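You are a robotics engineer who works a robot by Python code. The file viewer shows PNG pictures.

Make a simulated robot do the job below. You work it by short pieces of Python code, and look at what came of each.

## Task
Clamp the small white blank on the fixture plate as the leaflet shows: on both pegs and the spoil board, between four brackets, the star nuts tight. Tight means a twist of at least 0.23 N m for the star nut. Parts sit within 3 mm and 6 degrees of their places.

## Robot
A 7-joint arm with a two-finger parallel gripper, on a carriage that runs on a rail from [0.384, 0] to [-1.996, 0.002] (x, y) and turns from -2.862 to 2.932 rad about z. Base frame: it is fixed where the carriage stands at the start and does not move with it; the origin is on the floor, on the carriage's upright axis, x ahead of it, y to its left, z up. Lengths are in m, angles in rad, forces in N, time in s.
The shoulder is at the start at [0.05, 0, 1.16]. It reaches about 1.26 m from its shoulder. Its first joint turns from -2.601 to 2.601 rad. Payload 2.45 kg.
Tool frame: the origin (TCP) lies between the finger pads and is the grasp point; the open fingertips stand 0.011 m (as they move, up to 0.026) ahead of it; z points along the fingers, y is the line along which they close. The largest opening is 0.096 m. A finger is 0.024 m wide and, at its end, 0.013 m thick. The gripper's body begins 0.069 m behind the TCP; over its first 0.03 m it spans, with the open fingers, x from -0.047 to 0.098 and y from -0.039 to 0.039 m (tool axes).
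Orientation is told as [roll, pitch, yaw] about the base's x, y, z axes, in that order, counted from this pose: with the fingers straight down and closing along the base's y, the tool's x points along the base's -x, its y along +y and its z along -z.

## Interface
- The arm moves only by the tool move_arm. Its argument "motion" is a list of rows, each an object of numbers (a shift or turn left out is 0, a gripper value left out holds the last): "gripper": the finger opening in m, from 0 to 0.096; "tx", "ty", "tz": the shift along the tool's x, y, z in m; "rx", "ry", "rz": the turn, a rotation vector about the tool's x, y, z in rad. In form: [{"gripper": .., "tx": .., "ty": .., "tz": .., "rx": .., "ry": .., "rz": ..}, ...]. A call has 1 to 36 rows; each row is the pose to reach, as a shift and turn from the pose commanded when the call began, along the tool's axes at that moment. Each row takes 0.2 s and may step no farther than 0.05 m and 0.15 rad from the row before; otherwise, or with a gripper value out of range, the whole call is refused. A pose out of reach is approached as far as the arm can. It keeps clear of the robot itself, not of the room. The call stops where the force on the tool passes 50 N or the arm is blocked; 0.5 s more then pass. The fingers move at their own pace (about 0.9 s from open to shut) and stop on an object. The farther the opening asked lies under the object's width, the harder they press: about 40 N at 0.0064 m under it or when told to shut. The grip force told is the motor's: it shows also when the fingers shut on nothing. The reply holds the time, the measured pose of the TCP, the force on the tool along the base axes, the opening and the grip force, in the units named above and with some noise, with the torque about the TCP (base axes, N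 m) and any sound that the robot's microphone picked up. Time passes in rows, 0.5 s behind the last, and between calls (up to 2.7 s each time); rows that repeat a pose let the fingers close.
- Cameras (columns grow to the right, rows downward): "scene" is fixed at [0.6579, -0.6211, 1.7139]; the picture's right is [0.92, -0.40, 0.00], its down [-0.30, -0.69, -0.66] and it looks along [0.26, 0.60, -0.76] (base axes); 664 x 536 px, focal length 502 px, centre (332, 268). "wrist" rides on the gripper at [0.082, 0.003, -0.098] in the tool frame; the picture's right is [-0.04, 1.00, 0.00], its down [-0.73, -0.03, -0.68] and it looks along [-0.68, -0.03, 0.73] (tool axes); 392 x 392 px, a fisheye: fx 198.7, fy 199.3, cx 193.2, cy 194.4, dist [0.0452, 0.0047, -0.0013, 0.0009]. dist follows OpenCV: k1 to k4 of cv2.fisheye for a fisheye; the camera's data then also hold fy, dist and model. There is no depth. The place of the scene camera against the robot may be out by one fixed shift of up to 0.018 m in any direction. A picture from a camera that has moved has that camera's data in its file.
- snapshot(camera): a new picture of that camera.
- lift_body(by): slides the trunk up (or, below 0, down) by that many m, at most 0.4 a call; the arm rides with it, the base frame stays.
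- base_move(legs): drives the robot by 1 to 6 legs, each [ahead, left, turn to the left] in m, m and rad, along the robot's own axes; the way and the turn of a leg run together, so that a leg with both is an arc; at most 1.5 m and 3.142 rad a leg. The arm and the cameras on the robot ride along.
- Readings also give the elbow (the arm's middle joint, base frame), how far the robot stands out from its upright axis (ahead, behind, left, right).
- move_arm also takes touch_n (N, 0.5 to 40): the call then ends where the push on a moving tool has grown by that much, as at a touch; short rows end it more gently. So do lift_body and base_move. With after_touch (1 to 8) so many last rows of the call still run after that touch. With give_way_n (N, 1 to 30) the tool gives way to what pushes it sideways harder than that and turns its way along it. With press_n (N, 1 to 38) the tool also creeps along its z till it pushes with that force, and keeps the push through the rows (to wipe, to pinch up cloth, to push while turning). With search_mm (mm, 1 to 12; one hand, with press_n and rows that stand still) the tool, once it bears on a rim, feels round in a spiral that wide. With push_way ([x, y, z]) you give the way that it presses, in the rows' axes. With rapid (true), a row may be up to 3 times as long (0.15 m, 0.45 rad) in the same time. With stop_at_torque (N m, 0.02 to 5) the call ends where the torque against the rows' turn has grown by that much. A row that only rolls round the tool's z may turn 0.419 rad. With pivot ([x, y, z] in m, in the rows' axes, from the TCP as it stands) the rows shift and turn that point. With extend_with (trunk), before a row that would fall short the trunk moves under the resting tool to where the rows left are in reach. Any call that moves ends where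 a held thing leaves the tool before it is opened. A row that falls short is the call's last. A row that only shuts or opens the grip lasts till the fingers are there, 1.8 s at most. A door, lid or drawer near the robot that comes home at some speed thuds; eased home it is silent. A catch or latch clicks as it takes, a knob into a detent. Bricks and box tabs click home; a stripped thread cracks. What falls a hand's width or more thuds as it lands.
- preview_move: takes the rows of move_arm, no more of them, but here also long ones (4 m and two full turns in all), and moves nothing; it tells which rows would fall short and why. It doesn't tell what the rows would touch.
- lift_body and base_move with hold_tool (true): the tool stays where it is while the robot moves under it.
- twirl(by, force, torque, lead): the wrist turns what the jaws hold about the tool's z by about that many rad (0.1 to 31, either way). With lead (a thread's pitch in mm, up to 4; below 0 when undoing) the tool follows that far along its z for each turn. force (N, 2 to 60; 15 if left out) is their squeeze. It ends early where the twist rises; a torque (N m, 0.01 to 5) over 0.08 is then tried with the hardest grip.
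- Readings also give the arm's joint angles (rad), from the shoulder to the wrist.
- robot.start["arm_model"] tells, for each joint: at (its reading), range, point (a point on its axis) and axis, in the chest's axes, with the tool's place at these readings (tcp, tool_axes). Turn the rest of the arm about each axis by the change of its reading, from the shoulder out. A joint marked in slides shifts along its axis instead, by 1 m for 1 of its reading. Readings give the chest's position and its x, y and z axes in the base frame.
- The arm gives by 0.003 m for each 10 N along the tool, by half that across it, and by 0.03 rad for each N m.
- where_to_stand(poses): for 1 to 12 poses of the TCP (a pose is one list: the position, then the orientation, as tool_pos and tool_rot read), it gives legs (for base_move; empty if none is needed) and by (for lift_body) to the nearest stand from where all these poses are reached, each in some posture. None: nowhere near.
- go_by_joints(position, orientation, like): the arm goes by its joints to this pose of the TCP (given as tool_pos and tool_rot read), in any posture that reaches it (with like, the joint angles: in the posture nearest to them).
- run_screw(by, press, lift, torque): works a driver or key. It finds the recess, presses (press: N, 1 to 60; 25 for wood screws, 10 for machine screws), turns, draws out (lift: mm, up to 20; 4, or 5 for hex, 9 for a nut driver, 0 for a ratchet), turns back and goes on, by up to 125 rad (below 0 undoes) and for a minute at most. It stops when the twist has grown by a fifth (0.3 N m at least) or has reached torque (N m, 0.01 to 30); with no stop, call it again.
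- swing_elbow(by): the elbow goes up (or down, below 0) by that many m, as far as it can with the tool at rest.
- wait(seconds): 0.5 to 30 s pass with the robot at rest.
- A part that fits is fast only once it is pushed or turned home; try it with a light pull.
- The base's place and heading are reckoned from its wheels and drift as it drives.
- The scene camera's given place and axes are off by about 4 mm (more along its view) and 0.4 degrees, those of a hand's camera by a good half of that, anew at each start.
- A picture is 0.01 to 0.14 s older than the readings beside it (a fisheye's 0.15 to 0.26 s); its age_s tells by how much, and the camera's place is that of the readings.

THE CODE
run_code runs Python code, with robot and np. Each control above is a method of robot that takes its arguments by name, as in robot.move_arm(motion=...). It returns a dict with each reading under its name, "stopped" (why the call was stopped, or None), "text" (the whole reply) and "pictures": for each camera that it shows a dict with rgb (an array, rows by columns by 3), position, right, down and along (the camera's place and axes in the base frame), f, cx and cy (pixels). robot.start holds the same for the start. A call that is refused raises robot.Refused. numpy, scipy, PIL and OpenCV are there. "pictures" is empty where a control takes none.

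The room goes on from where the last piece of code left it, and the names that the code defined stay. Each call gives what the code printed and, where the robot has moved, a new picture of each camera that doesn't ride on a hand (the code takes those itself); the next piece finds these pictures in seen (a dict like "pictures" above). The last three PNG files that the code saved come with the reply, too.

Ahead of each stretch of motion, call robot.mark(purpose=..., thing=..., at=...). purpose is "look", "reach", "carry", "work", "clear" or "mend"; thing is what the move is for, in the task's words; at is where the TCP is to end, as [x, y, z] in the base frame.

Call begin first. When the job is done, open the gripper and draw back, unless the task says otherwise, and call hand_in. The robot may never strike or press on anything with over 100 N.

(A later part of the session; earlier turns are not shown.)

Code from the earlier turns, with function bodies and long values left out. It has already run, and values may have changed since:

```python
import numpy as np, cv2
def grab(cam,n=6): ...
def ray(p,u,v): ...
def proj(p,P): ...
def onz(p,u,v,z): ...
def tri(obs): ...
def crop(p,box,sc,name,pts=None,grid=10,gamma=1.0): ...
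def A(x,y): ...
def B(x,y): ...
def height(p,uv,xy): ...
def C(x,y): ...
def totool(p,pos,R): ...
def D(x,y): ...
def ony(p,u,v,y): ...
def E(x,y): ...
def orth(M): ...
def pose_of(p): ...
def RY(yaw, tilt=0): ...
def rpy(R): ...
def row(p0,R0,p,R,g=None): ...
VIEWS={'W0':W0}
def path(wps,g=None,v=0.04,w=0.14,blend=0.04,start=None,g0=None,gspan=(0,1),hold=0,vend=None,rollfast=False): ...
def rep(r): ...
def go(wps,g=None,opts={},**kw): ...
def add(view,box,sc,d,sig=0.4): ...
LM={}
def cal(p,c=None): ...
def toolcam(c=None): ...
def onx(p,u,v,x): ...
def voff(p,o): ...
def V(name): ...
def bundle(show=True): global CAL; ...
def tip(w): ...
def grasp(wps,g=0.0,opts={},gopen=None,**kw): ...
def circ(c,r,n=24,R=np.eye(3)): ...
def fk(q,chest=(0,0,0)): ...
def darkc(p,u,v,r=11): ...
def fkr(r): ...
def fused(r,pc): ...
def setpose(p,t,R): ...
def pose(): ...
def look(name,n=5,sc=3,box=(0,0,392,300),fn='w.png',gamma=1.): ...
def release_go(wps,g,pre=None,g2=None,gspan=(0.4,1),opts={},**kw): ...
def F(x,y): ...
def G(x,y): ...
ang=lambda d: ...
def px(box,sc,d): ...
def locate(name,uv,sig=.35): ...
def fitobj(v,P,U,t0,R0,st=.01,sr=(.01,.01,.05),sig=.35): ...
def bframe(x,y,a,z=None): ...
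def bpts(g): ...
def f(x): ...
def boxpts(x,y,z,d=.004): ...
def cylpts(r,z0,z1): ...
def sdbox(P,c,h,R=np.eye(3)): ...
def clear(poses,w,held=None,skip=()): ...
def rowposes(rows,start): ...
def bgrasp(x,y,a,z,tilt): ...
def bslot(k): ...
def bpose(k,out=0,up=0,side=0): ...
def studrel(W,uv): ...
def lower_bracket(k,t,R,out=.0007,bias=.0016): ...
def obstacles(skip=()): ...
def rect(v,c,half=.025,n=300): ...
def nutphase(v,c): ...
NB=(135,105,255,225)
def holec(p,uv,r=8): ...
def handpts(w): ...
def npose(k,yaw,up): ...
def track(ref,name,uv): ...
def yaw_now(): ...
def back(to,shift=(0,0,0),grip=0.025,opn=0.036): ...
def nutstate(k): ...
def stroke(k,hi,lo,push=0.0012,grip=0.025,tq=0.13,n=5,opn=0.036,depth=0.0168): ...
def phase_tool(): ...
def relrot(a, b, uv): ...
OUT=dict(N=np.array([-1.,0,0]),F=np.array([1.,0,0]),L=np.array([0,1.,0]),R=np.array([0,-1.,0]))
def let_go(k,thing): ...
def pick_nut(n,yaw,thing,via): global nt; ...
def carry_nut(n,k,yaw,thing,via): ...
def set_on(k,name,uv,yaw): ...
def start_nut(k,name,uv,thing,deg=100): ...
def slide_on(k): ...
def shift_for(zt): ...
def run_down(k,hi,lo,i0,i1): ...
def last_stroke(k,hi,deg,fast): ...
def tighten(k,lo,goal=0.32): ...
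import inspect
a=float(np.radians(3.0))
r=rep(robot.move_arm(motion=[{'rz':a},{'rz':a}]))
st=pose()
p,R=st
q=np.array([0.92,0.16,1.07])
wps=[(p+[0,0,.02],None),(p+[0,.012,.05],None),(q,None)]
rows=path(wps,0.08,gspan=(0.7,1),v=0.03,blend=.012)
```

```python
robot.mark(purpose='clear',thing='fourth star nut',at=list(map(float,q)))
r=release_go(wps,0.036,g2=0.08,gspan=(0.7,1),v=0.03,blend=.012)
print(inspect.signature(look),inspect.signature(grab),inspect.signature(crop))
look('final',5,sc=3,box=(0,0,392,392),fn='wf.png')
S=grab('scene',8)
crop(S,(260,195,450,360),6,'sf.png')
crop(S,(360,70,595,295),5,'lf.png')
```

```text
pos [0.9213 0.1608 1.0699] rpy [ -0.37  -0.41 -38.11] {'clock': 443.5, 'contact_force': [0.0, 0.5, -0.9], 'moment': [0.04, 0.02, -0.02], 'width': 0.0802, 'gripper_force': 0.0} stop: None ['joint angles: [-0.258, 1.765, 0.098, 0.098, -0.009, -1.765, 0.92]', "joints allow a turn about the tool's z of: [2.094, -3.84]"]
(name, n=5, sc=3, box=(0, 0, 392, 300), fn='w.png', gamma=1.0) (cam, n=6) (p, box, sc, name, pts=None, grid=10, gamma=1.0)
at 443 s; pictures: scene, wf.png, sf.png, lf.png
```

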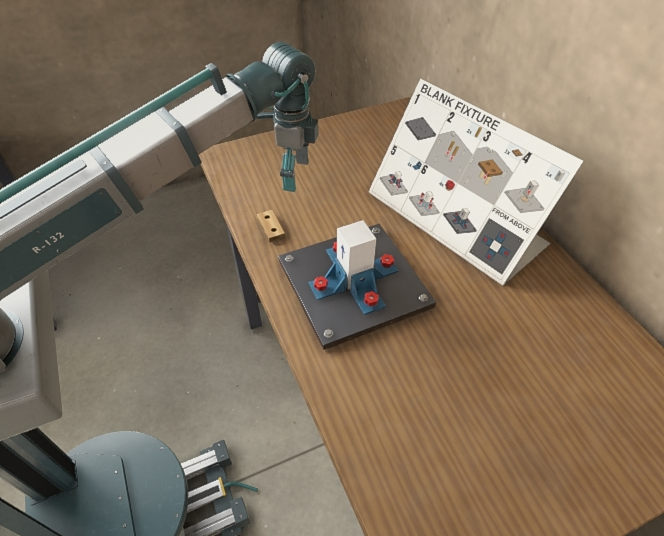

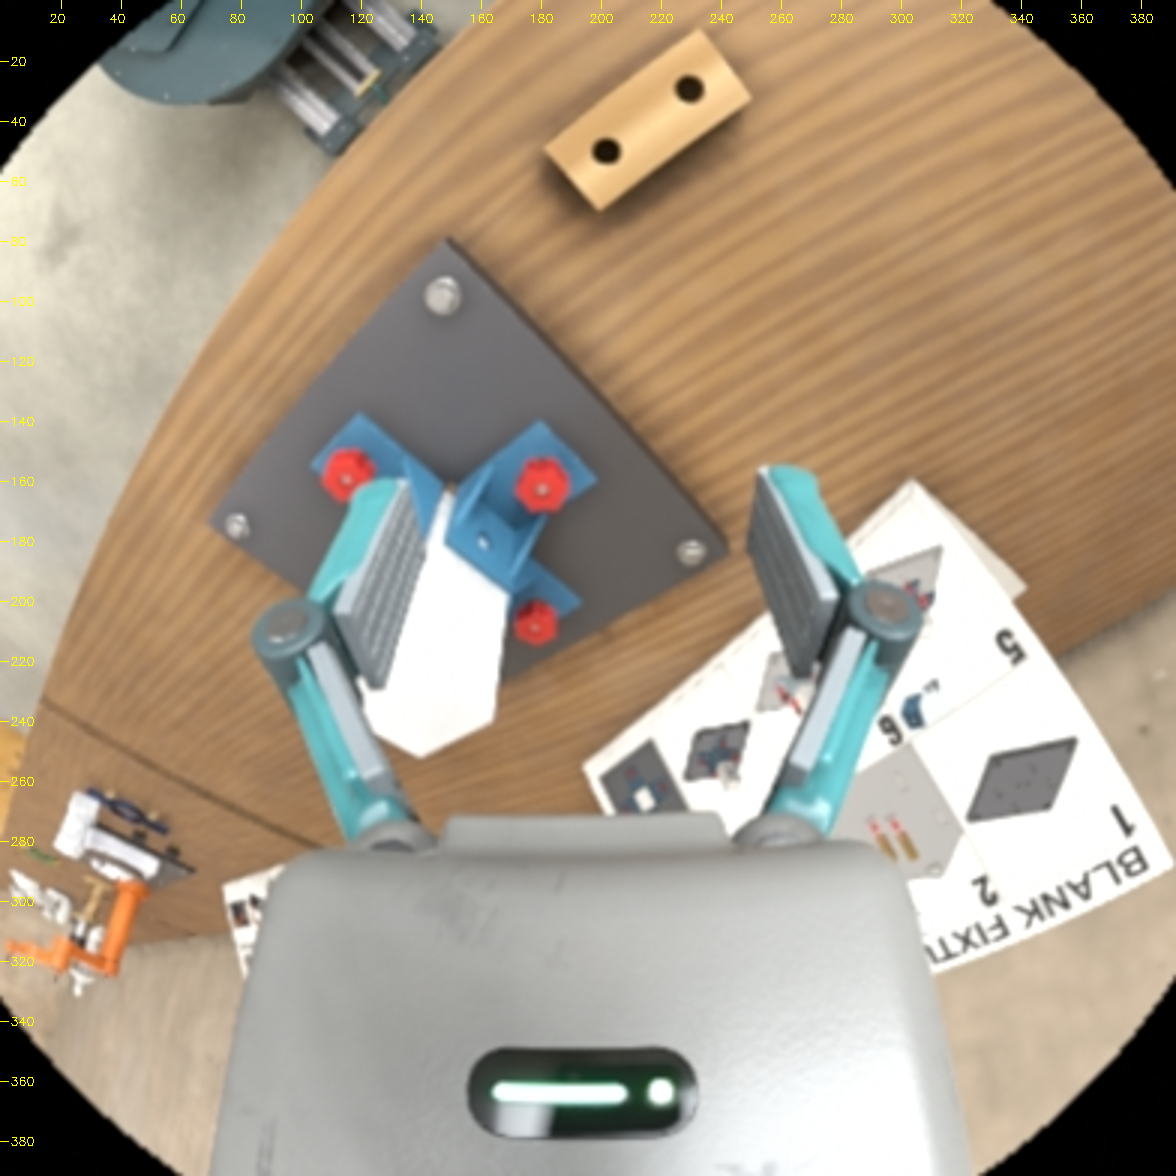

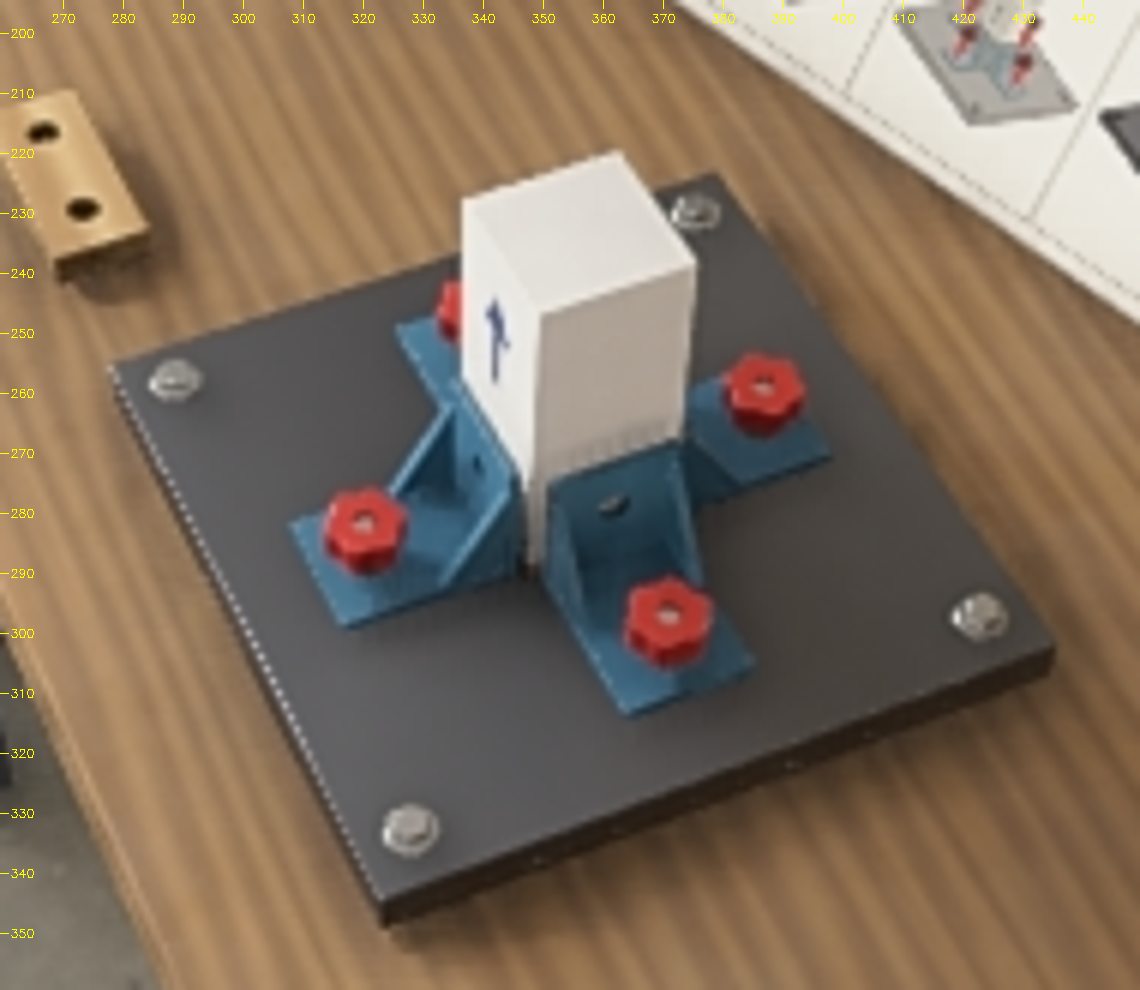

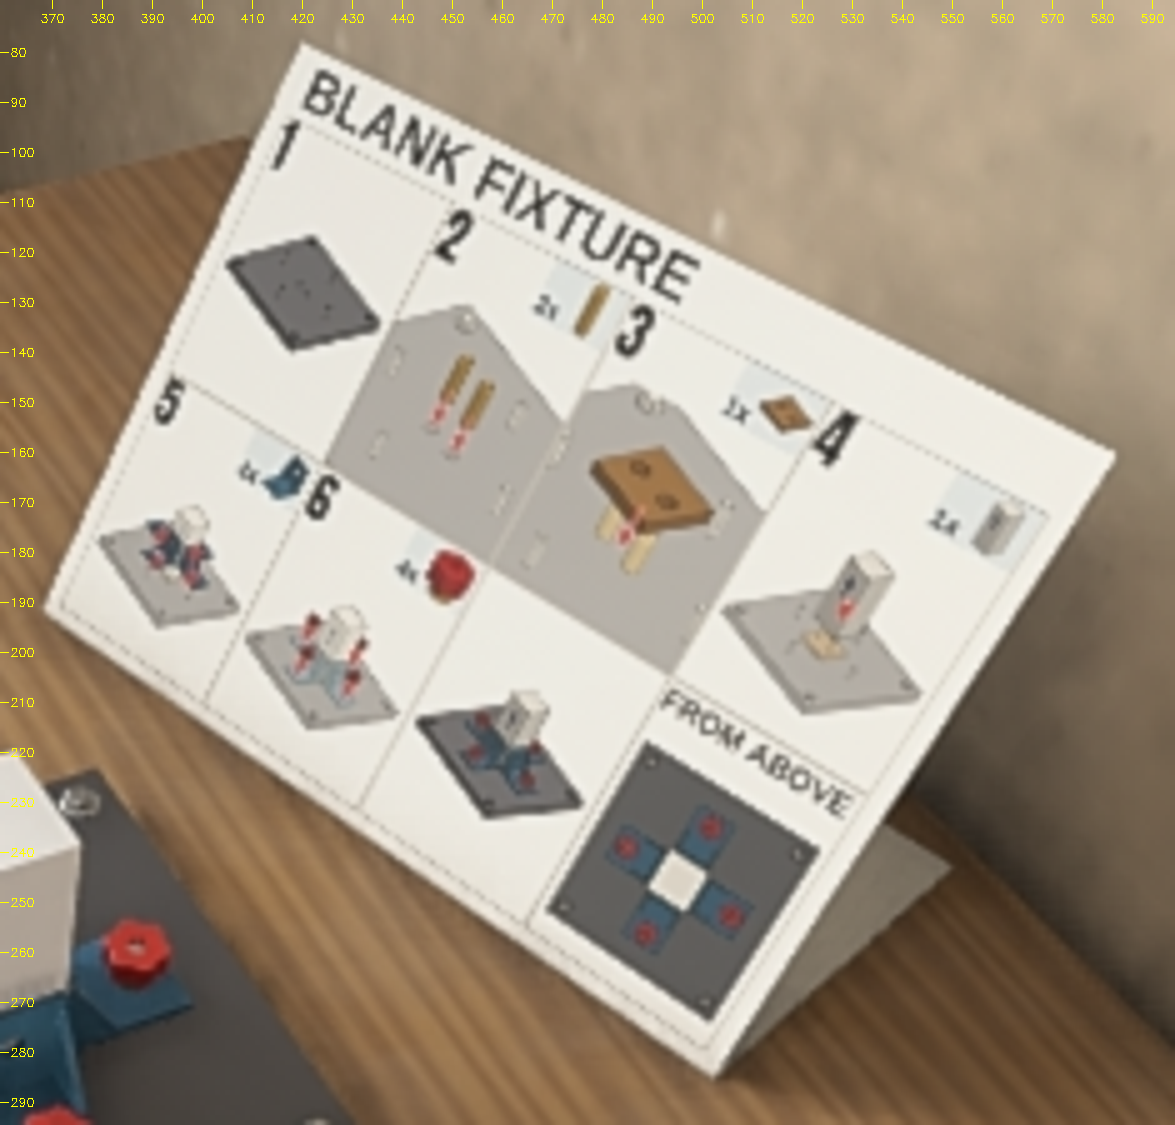

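```python
import cv2
from PIL import Image
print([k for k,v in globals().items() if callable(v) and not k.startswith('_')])
print({k:np.round(v,4) for k,v in LM.items()})
O=obstacles(())
for k,(c,h,Q) in O.items(): print(k,np.round(c,4),np.round(h,4))
print(S.keys())
```

```text
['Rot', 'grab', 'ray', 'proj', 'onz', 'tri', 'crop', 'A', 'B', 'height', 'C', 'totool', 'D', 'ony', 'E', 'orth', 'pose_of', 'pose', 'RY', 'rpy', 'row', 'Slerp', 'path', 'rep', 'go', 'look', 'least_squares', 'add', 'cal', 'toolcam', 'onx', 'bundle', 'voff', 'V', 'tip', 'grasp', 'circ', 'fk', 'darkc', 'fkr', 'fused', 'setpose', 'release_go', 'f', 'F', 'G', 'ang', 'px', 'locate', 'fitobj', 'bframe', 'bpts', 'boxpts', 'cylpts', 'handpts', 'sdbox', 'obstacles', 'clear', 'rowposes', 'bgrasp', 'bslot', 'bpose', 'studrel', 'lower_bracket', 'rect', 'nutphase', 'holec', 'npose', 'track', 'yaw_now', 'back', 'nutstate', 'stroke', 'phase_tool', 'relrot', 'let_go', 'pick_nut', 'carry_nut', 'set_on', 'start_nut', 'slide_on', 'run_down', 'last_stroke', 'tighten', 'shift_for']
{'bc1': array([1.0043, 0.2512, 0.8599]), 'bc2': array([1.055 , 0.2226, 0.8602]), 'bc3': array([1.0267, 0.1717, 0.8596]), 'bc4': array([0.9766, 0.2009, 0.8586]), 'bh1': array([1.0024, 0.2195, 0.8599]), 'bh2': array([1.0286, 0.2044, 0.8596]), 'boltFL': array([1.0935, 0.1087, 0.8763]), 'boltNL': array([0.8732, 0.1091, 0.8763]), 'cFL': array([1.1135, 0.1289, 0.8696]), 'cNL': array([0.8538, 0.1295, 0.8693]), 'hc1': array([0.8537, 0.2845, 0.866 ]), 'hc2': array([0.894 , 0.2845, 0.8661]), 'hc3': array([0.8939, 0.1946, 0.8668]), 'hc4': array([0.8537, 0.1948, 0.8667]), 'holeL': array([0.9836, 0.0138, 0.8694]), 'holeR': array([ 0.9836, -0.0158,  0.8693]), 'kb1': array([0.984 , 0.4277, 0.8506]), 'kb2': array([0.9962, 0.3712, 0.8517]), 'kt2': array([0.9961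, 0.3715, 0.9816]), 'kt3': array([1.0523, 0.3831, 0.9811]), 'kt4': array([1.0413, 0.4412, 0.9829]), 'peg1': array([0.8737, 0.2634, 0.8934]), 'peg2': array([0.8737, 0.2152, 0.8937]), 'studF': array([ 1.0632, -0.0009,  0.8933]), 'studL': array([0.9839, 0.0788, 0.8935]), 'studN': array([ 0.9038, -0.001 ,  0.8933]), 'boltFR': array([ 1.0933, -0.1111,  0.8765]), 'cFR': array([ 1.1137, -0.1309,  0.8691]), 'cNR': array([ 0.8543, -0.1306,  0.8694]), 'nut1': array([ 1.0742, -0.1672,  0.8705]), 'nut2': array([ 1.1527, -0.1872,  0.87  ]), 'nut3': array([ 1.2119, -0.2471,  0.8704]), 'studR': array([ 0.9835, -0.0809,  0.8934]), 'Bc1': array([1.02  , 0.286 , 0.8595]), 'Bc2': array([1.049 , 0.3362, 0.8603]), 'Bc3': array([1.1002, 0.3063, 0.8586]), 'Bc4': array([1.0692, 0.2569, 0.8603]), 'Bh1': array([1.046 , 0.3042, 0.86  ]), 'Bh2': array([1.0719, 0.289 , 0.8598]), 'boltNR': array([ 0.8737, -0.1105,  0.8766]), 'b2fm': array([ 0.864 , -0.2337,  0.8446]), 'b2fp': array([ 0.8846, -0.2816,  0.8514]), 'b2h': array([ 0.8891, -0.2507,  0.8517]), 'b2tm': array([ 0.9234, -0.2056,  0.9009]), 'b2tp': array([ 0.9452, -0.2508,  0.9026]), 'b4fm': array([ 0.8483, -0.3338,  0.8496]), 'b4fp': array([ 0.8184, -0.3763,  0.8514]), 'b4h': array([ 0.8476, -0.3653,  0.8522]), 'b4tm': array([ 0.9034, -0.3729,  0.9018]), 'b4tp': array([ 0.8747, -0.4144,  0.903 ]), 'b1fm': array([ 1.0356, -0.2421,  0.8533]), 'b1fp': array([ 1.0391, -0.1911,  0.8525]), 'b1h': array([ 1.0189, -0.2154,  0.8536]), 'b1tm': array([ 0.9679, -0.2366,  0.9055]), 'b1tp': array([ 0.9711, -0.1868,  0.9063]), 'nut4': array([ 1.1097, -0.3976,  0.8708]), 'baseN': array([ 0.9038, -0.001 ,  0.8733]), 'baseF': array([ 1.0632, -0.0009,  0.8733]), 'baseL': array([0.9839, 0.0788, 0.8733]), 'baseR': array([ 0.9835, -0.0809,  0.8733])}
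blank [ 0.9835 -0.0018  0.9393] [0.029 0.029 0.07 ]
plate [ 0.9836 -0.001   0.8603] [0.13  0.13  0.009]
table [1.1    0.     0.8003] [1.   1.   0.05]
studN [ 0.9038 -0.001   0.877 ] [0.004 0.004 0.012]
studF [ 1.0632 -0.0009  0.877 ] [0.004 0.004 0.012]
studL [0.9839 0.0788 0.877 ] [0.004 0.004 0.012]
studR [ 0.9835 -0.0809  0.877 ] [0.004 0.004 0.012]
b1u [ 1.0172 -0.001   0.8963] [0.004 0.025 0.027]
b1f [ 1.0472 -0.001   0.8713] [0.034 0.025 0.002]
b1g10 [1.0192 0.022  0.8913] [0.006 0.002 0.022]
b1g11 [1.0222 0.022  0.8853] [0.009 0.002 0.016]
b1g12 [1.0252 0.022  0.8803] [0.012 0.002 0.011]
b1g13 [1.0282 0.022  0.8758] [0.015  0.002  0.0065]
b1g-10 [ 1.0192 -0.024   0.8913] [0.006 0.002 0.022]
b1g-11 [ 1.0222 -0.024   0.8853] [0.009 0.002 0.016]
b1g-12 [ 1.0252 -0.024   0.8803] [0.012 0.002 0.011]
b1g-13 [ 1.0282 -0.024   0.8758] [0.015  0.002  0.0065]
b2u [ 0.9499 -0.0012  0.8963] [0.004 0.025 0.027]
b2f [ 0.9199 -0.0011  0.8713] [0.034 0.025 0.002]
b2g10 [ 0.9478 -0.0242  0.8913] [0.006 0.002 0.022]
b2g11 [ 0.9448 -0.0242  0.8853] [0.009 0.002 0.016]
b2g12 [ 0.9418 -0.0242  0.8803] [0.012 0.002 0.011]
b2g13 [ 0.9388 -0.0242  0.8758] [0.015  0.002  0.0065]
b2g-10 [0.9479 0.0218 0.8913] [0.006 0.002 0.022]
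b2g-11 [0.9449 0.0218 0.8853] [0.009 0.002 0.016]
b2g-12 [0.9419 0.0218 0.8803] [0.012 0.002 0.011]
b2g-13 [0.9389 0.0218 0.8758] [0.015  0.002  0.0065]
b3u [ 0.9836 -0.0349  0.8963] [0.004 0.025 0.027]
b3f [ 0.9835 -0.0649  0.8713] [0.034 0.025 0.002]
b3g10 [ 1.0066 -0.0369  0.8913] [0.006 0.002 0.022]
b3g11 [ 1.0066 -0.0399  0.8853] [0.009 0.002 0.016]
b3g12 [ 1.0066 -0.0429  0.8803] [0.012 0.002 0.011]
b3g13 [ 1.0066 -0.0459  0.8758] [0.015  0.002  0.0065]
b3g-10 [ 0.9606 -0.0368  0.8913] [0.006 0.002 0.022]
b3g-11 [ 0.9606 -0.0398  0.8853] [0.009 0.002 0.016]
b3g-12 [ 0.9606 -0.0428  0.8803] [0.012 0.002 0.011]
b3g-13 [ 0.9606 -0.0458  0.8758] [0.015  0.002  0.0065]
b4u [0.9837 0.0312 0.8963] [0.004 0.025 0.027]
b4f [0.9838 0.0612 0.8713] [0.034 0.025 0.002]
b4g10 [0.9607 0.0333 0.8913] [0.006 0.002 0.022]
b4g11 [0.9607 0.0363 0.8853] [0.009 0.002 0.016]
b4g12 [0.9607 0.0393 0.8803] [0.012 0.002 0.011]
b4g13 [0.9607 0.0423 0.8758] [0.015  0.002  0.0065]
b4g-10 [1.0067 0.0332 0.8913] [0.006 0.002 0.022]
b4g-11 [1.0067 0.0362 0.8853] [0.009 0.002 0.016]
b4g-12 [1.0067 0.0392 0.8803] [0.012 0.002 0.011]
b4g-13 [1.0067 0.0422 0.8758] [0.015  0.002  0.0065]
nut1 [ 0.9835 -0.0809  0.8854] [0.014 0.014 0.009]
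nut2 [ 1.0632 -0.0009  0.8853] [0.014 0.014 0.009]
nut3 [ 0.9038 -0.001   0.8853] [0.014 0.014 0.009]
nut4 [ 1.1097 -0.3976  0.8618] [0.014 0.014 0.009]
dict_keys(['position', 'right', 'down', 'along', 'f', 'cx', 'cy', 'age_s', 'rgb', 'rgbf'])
at 443 s; pictures: none, as the robot has not moved
```

```python
def topdown(p,z,keys,half=.14,n=840):
    c=np.array([0.9836,-0.001]);s=np.linspace(half,-half,n)
    X,Y=np.meshgrid(c[0]+s,c[1]+s,indexing='ij')
    uv=proj(p,np.stack([X.ravel(),Y.ravel(),np.full(X.size,z)],1)).reshape(n,n,2).astype(np.float32)
    im=cv2.remap(np.ascontiguousarray(p['rgb']),uv[...,0],uv[...,1],cv2.INTER_CUBIC)
    im=(255*(im/255.)**.7).astype(np.uint8)
    for k in keys:
        cc,h,Q=O[k];Q=np.eye(3) if Q is None else Q
        pts=np.array([np.array(cc)+Q@np.array([a*h[0],b*h[1],0]) for a,b in((1,1),(1,-1),(-1,-1),(-1,1))])
        px_=np.stack([(c[1]+half-pts[:,1]),(c[0]+half-pts[:,0])],1)/(2*half)*(n-1)
        cv2.polylines(im,[np.round(px_).astype(np.int32)],True,(255,255,0),1)
    return im
K=['b1f','b2f','b3f','b4f']
Image.fromarray(topdown(cal(S),0.8733,K)).save('t1.png')
Image.fromarray(topdown(cal(VIEWS['final']),0.8733,K)).save('t2.png')
Image.fromarray(topdown(cal(S),1.0093,['blank'],half=.06,n=600)).save('t3.png')
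```

```text
at 443 s; pictures: t1.png, t2.png, t3.png
```

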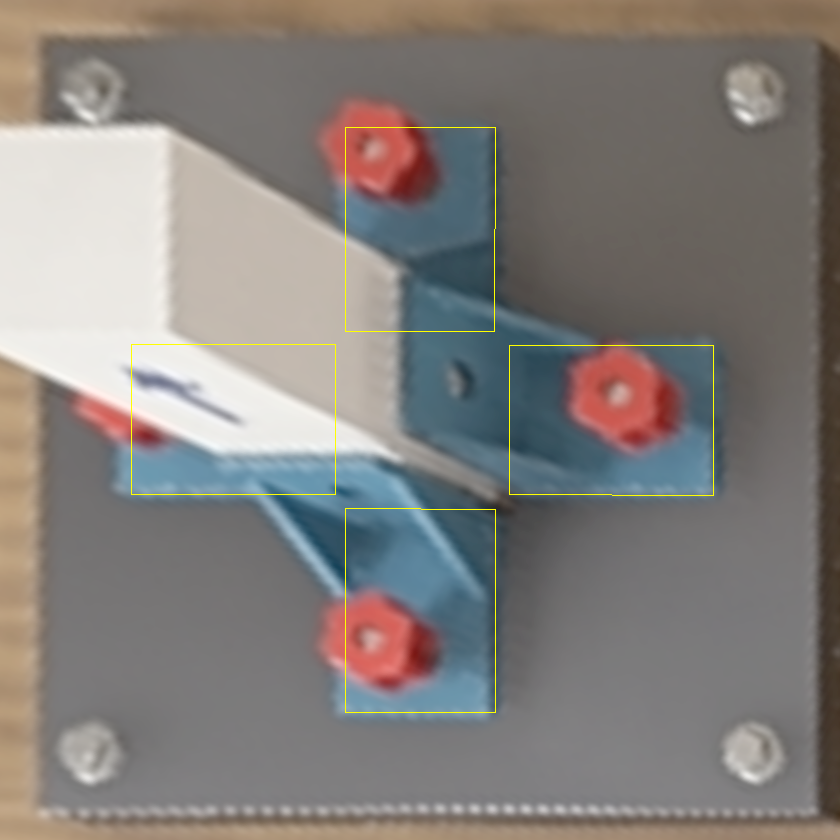

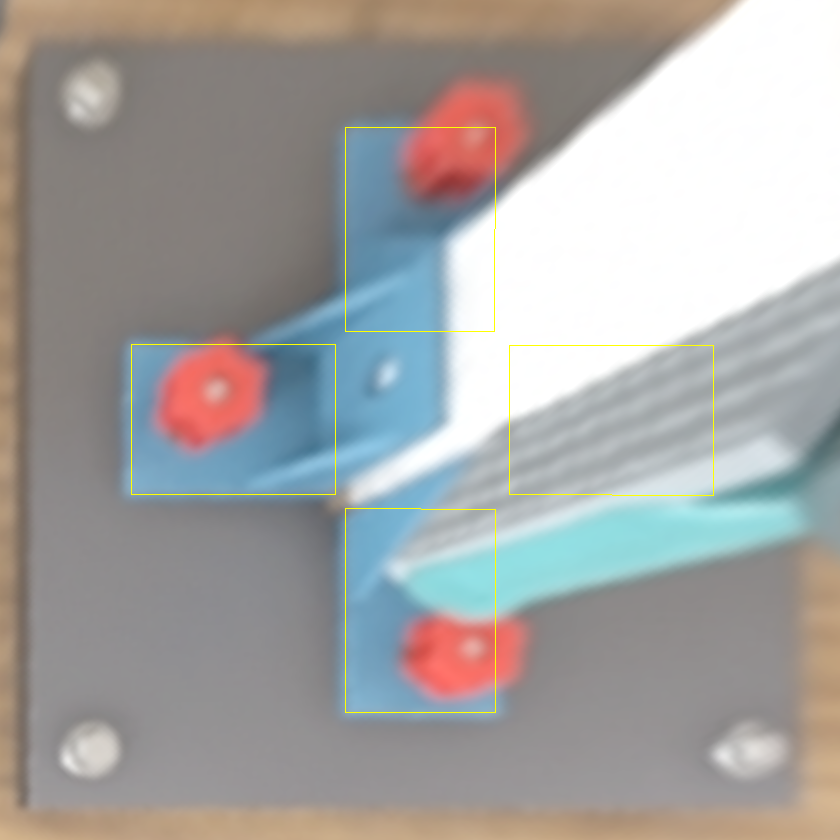

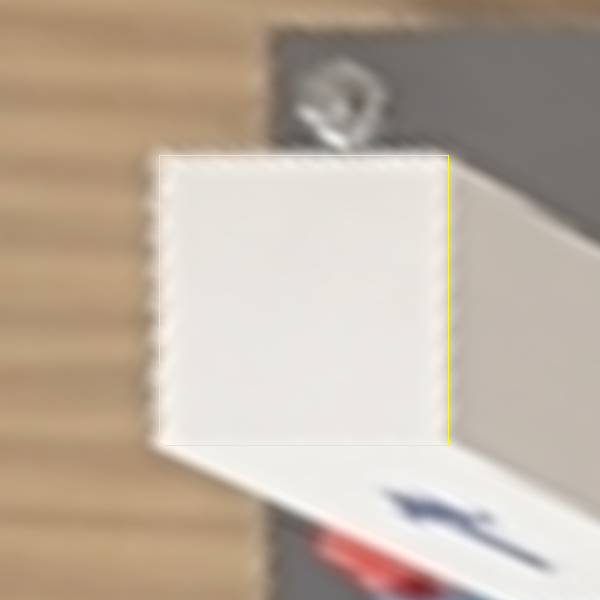

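Request:
hand_in()

```text
Handed in.
```

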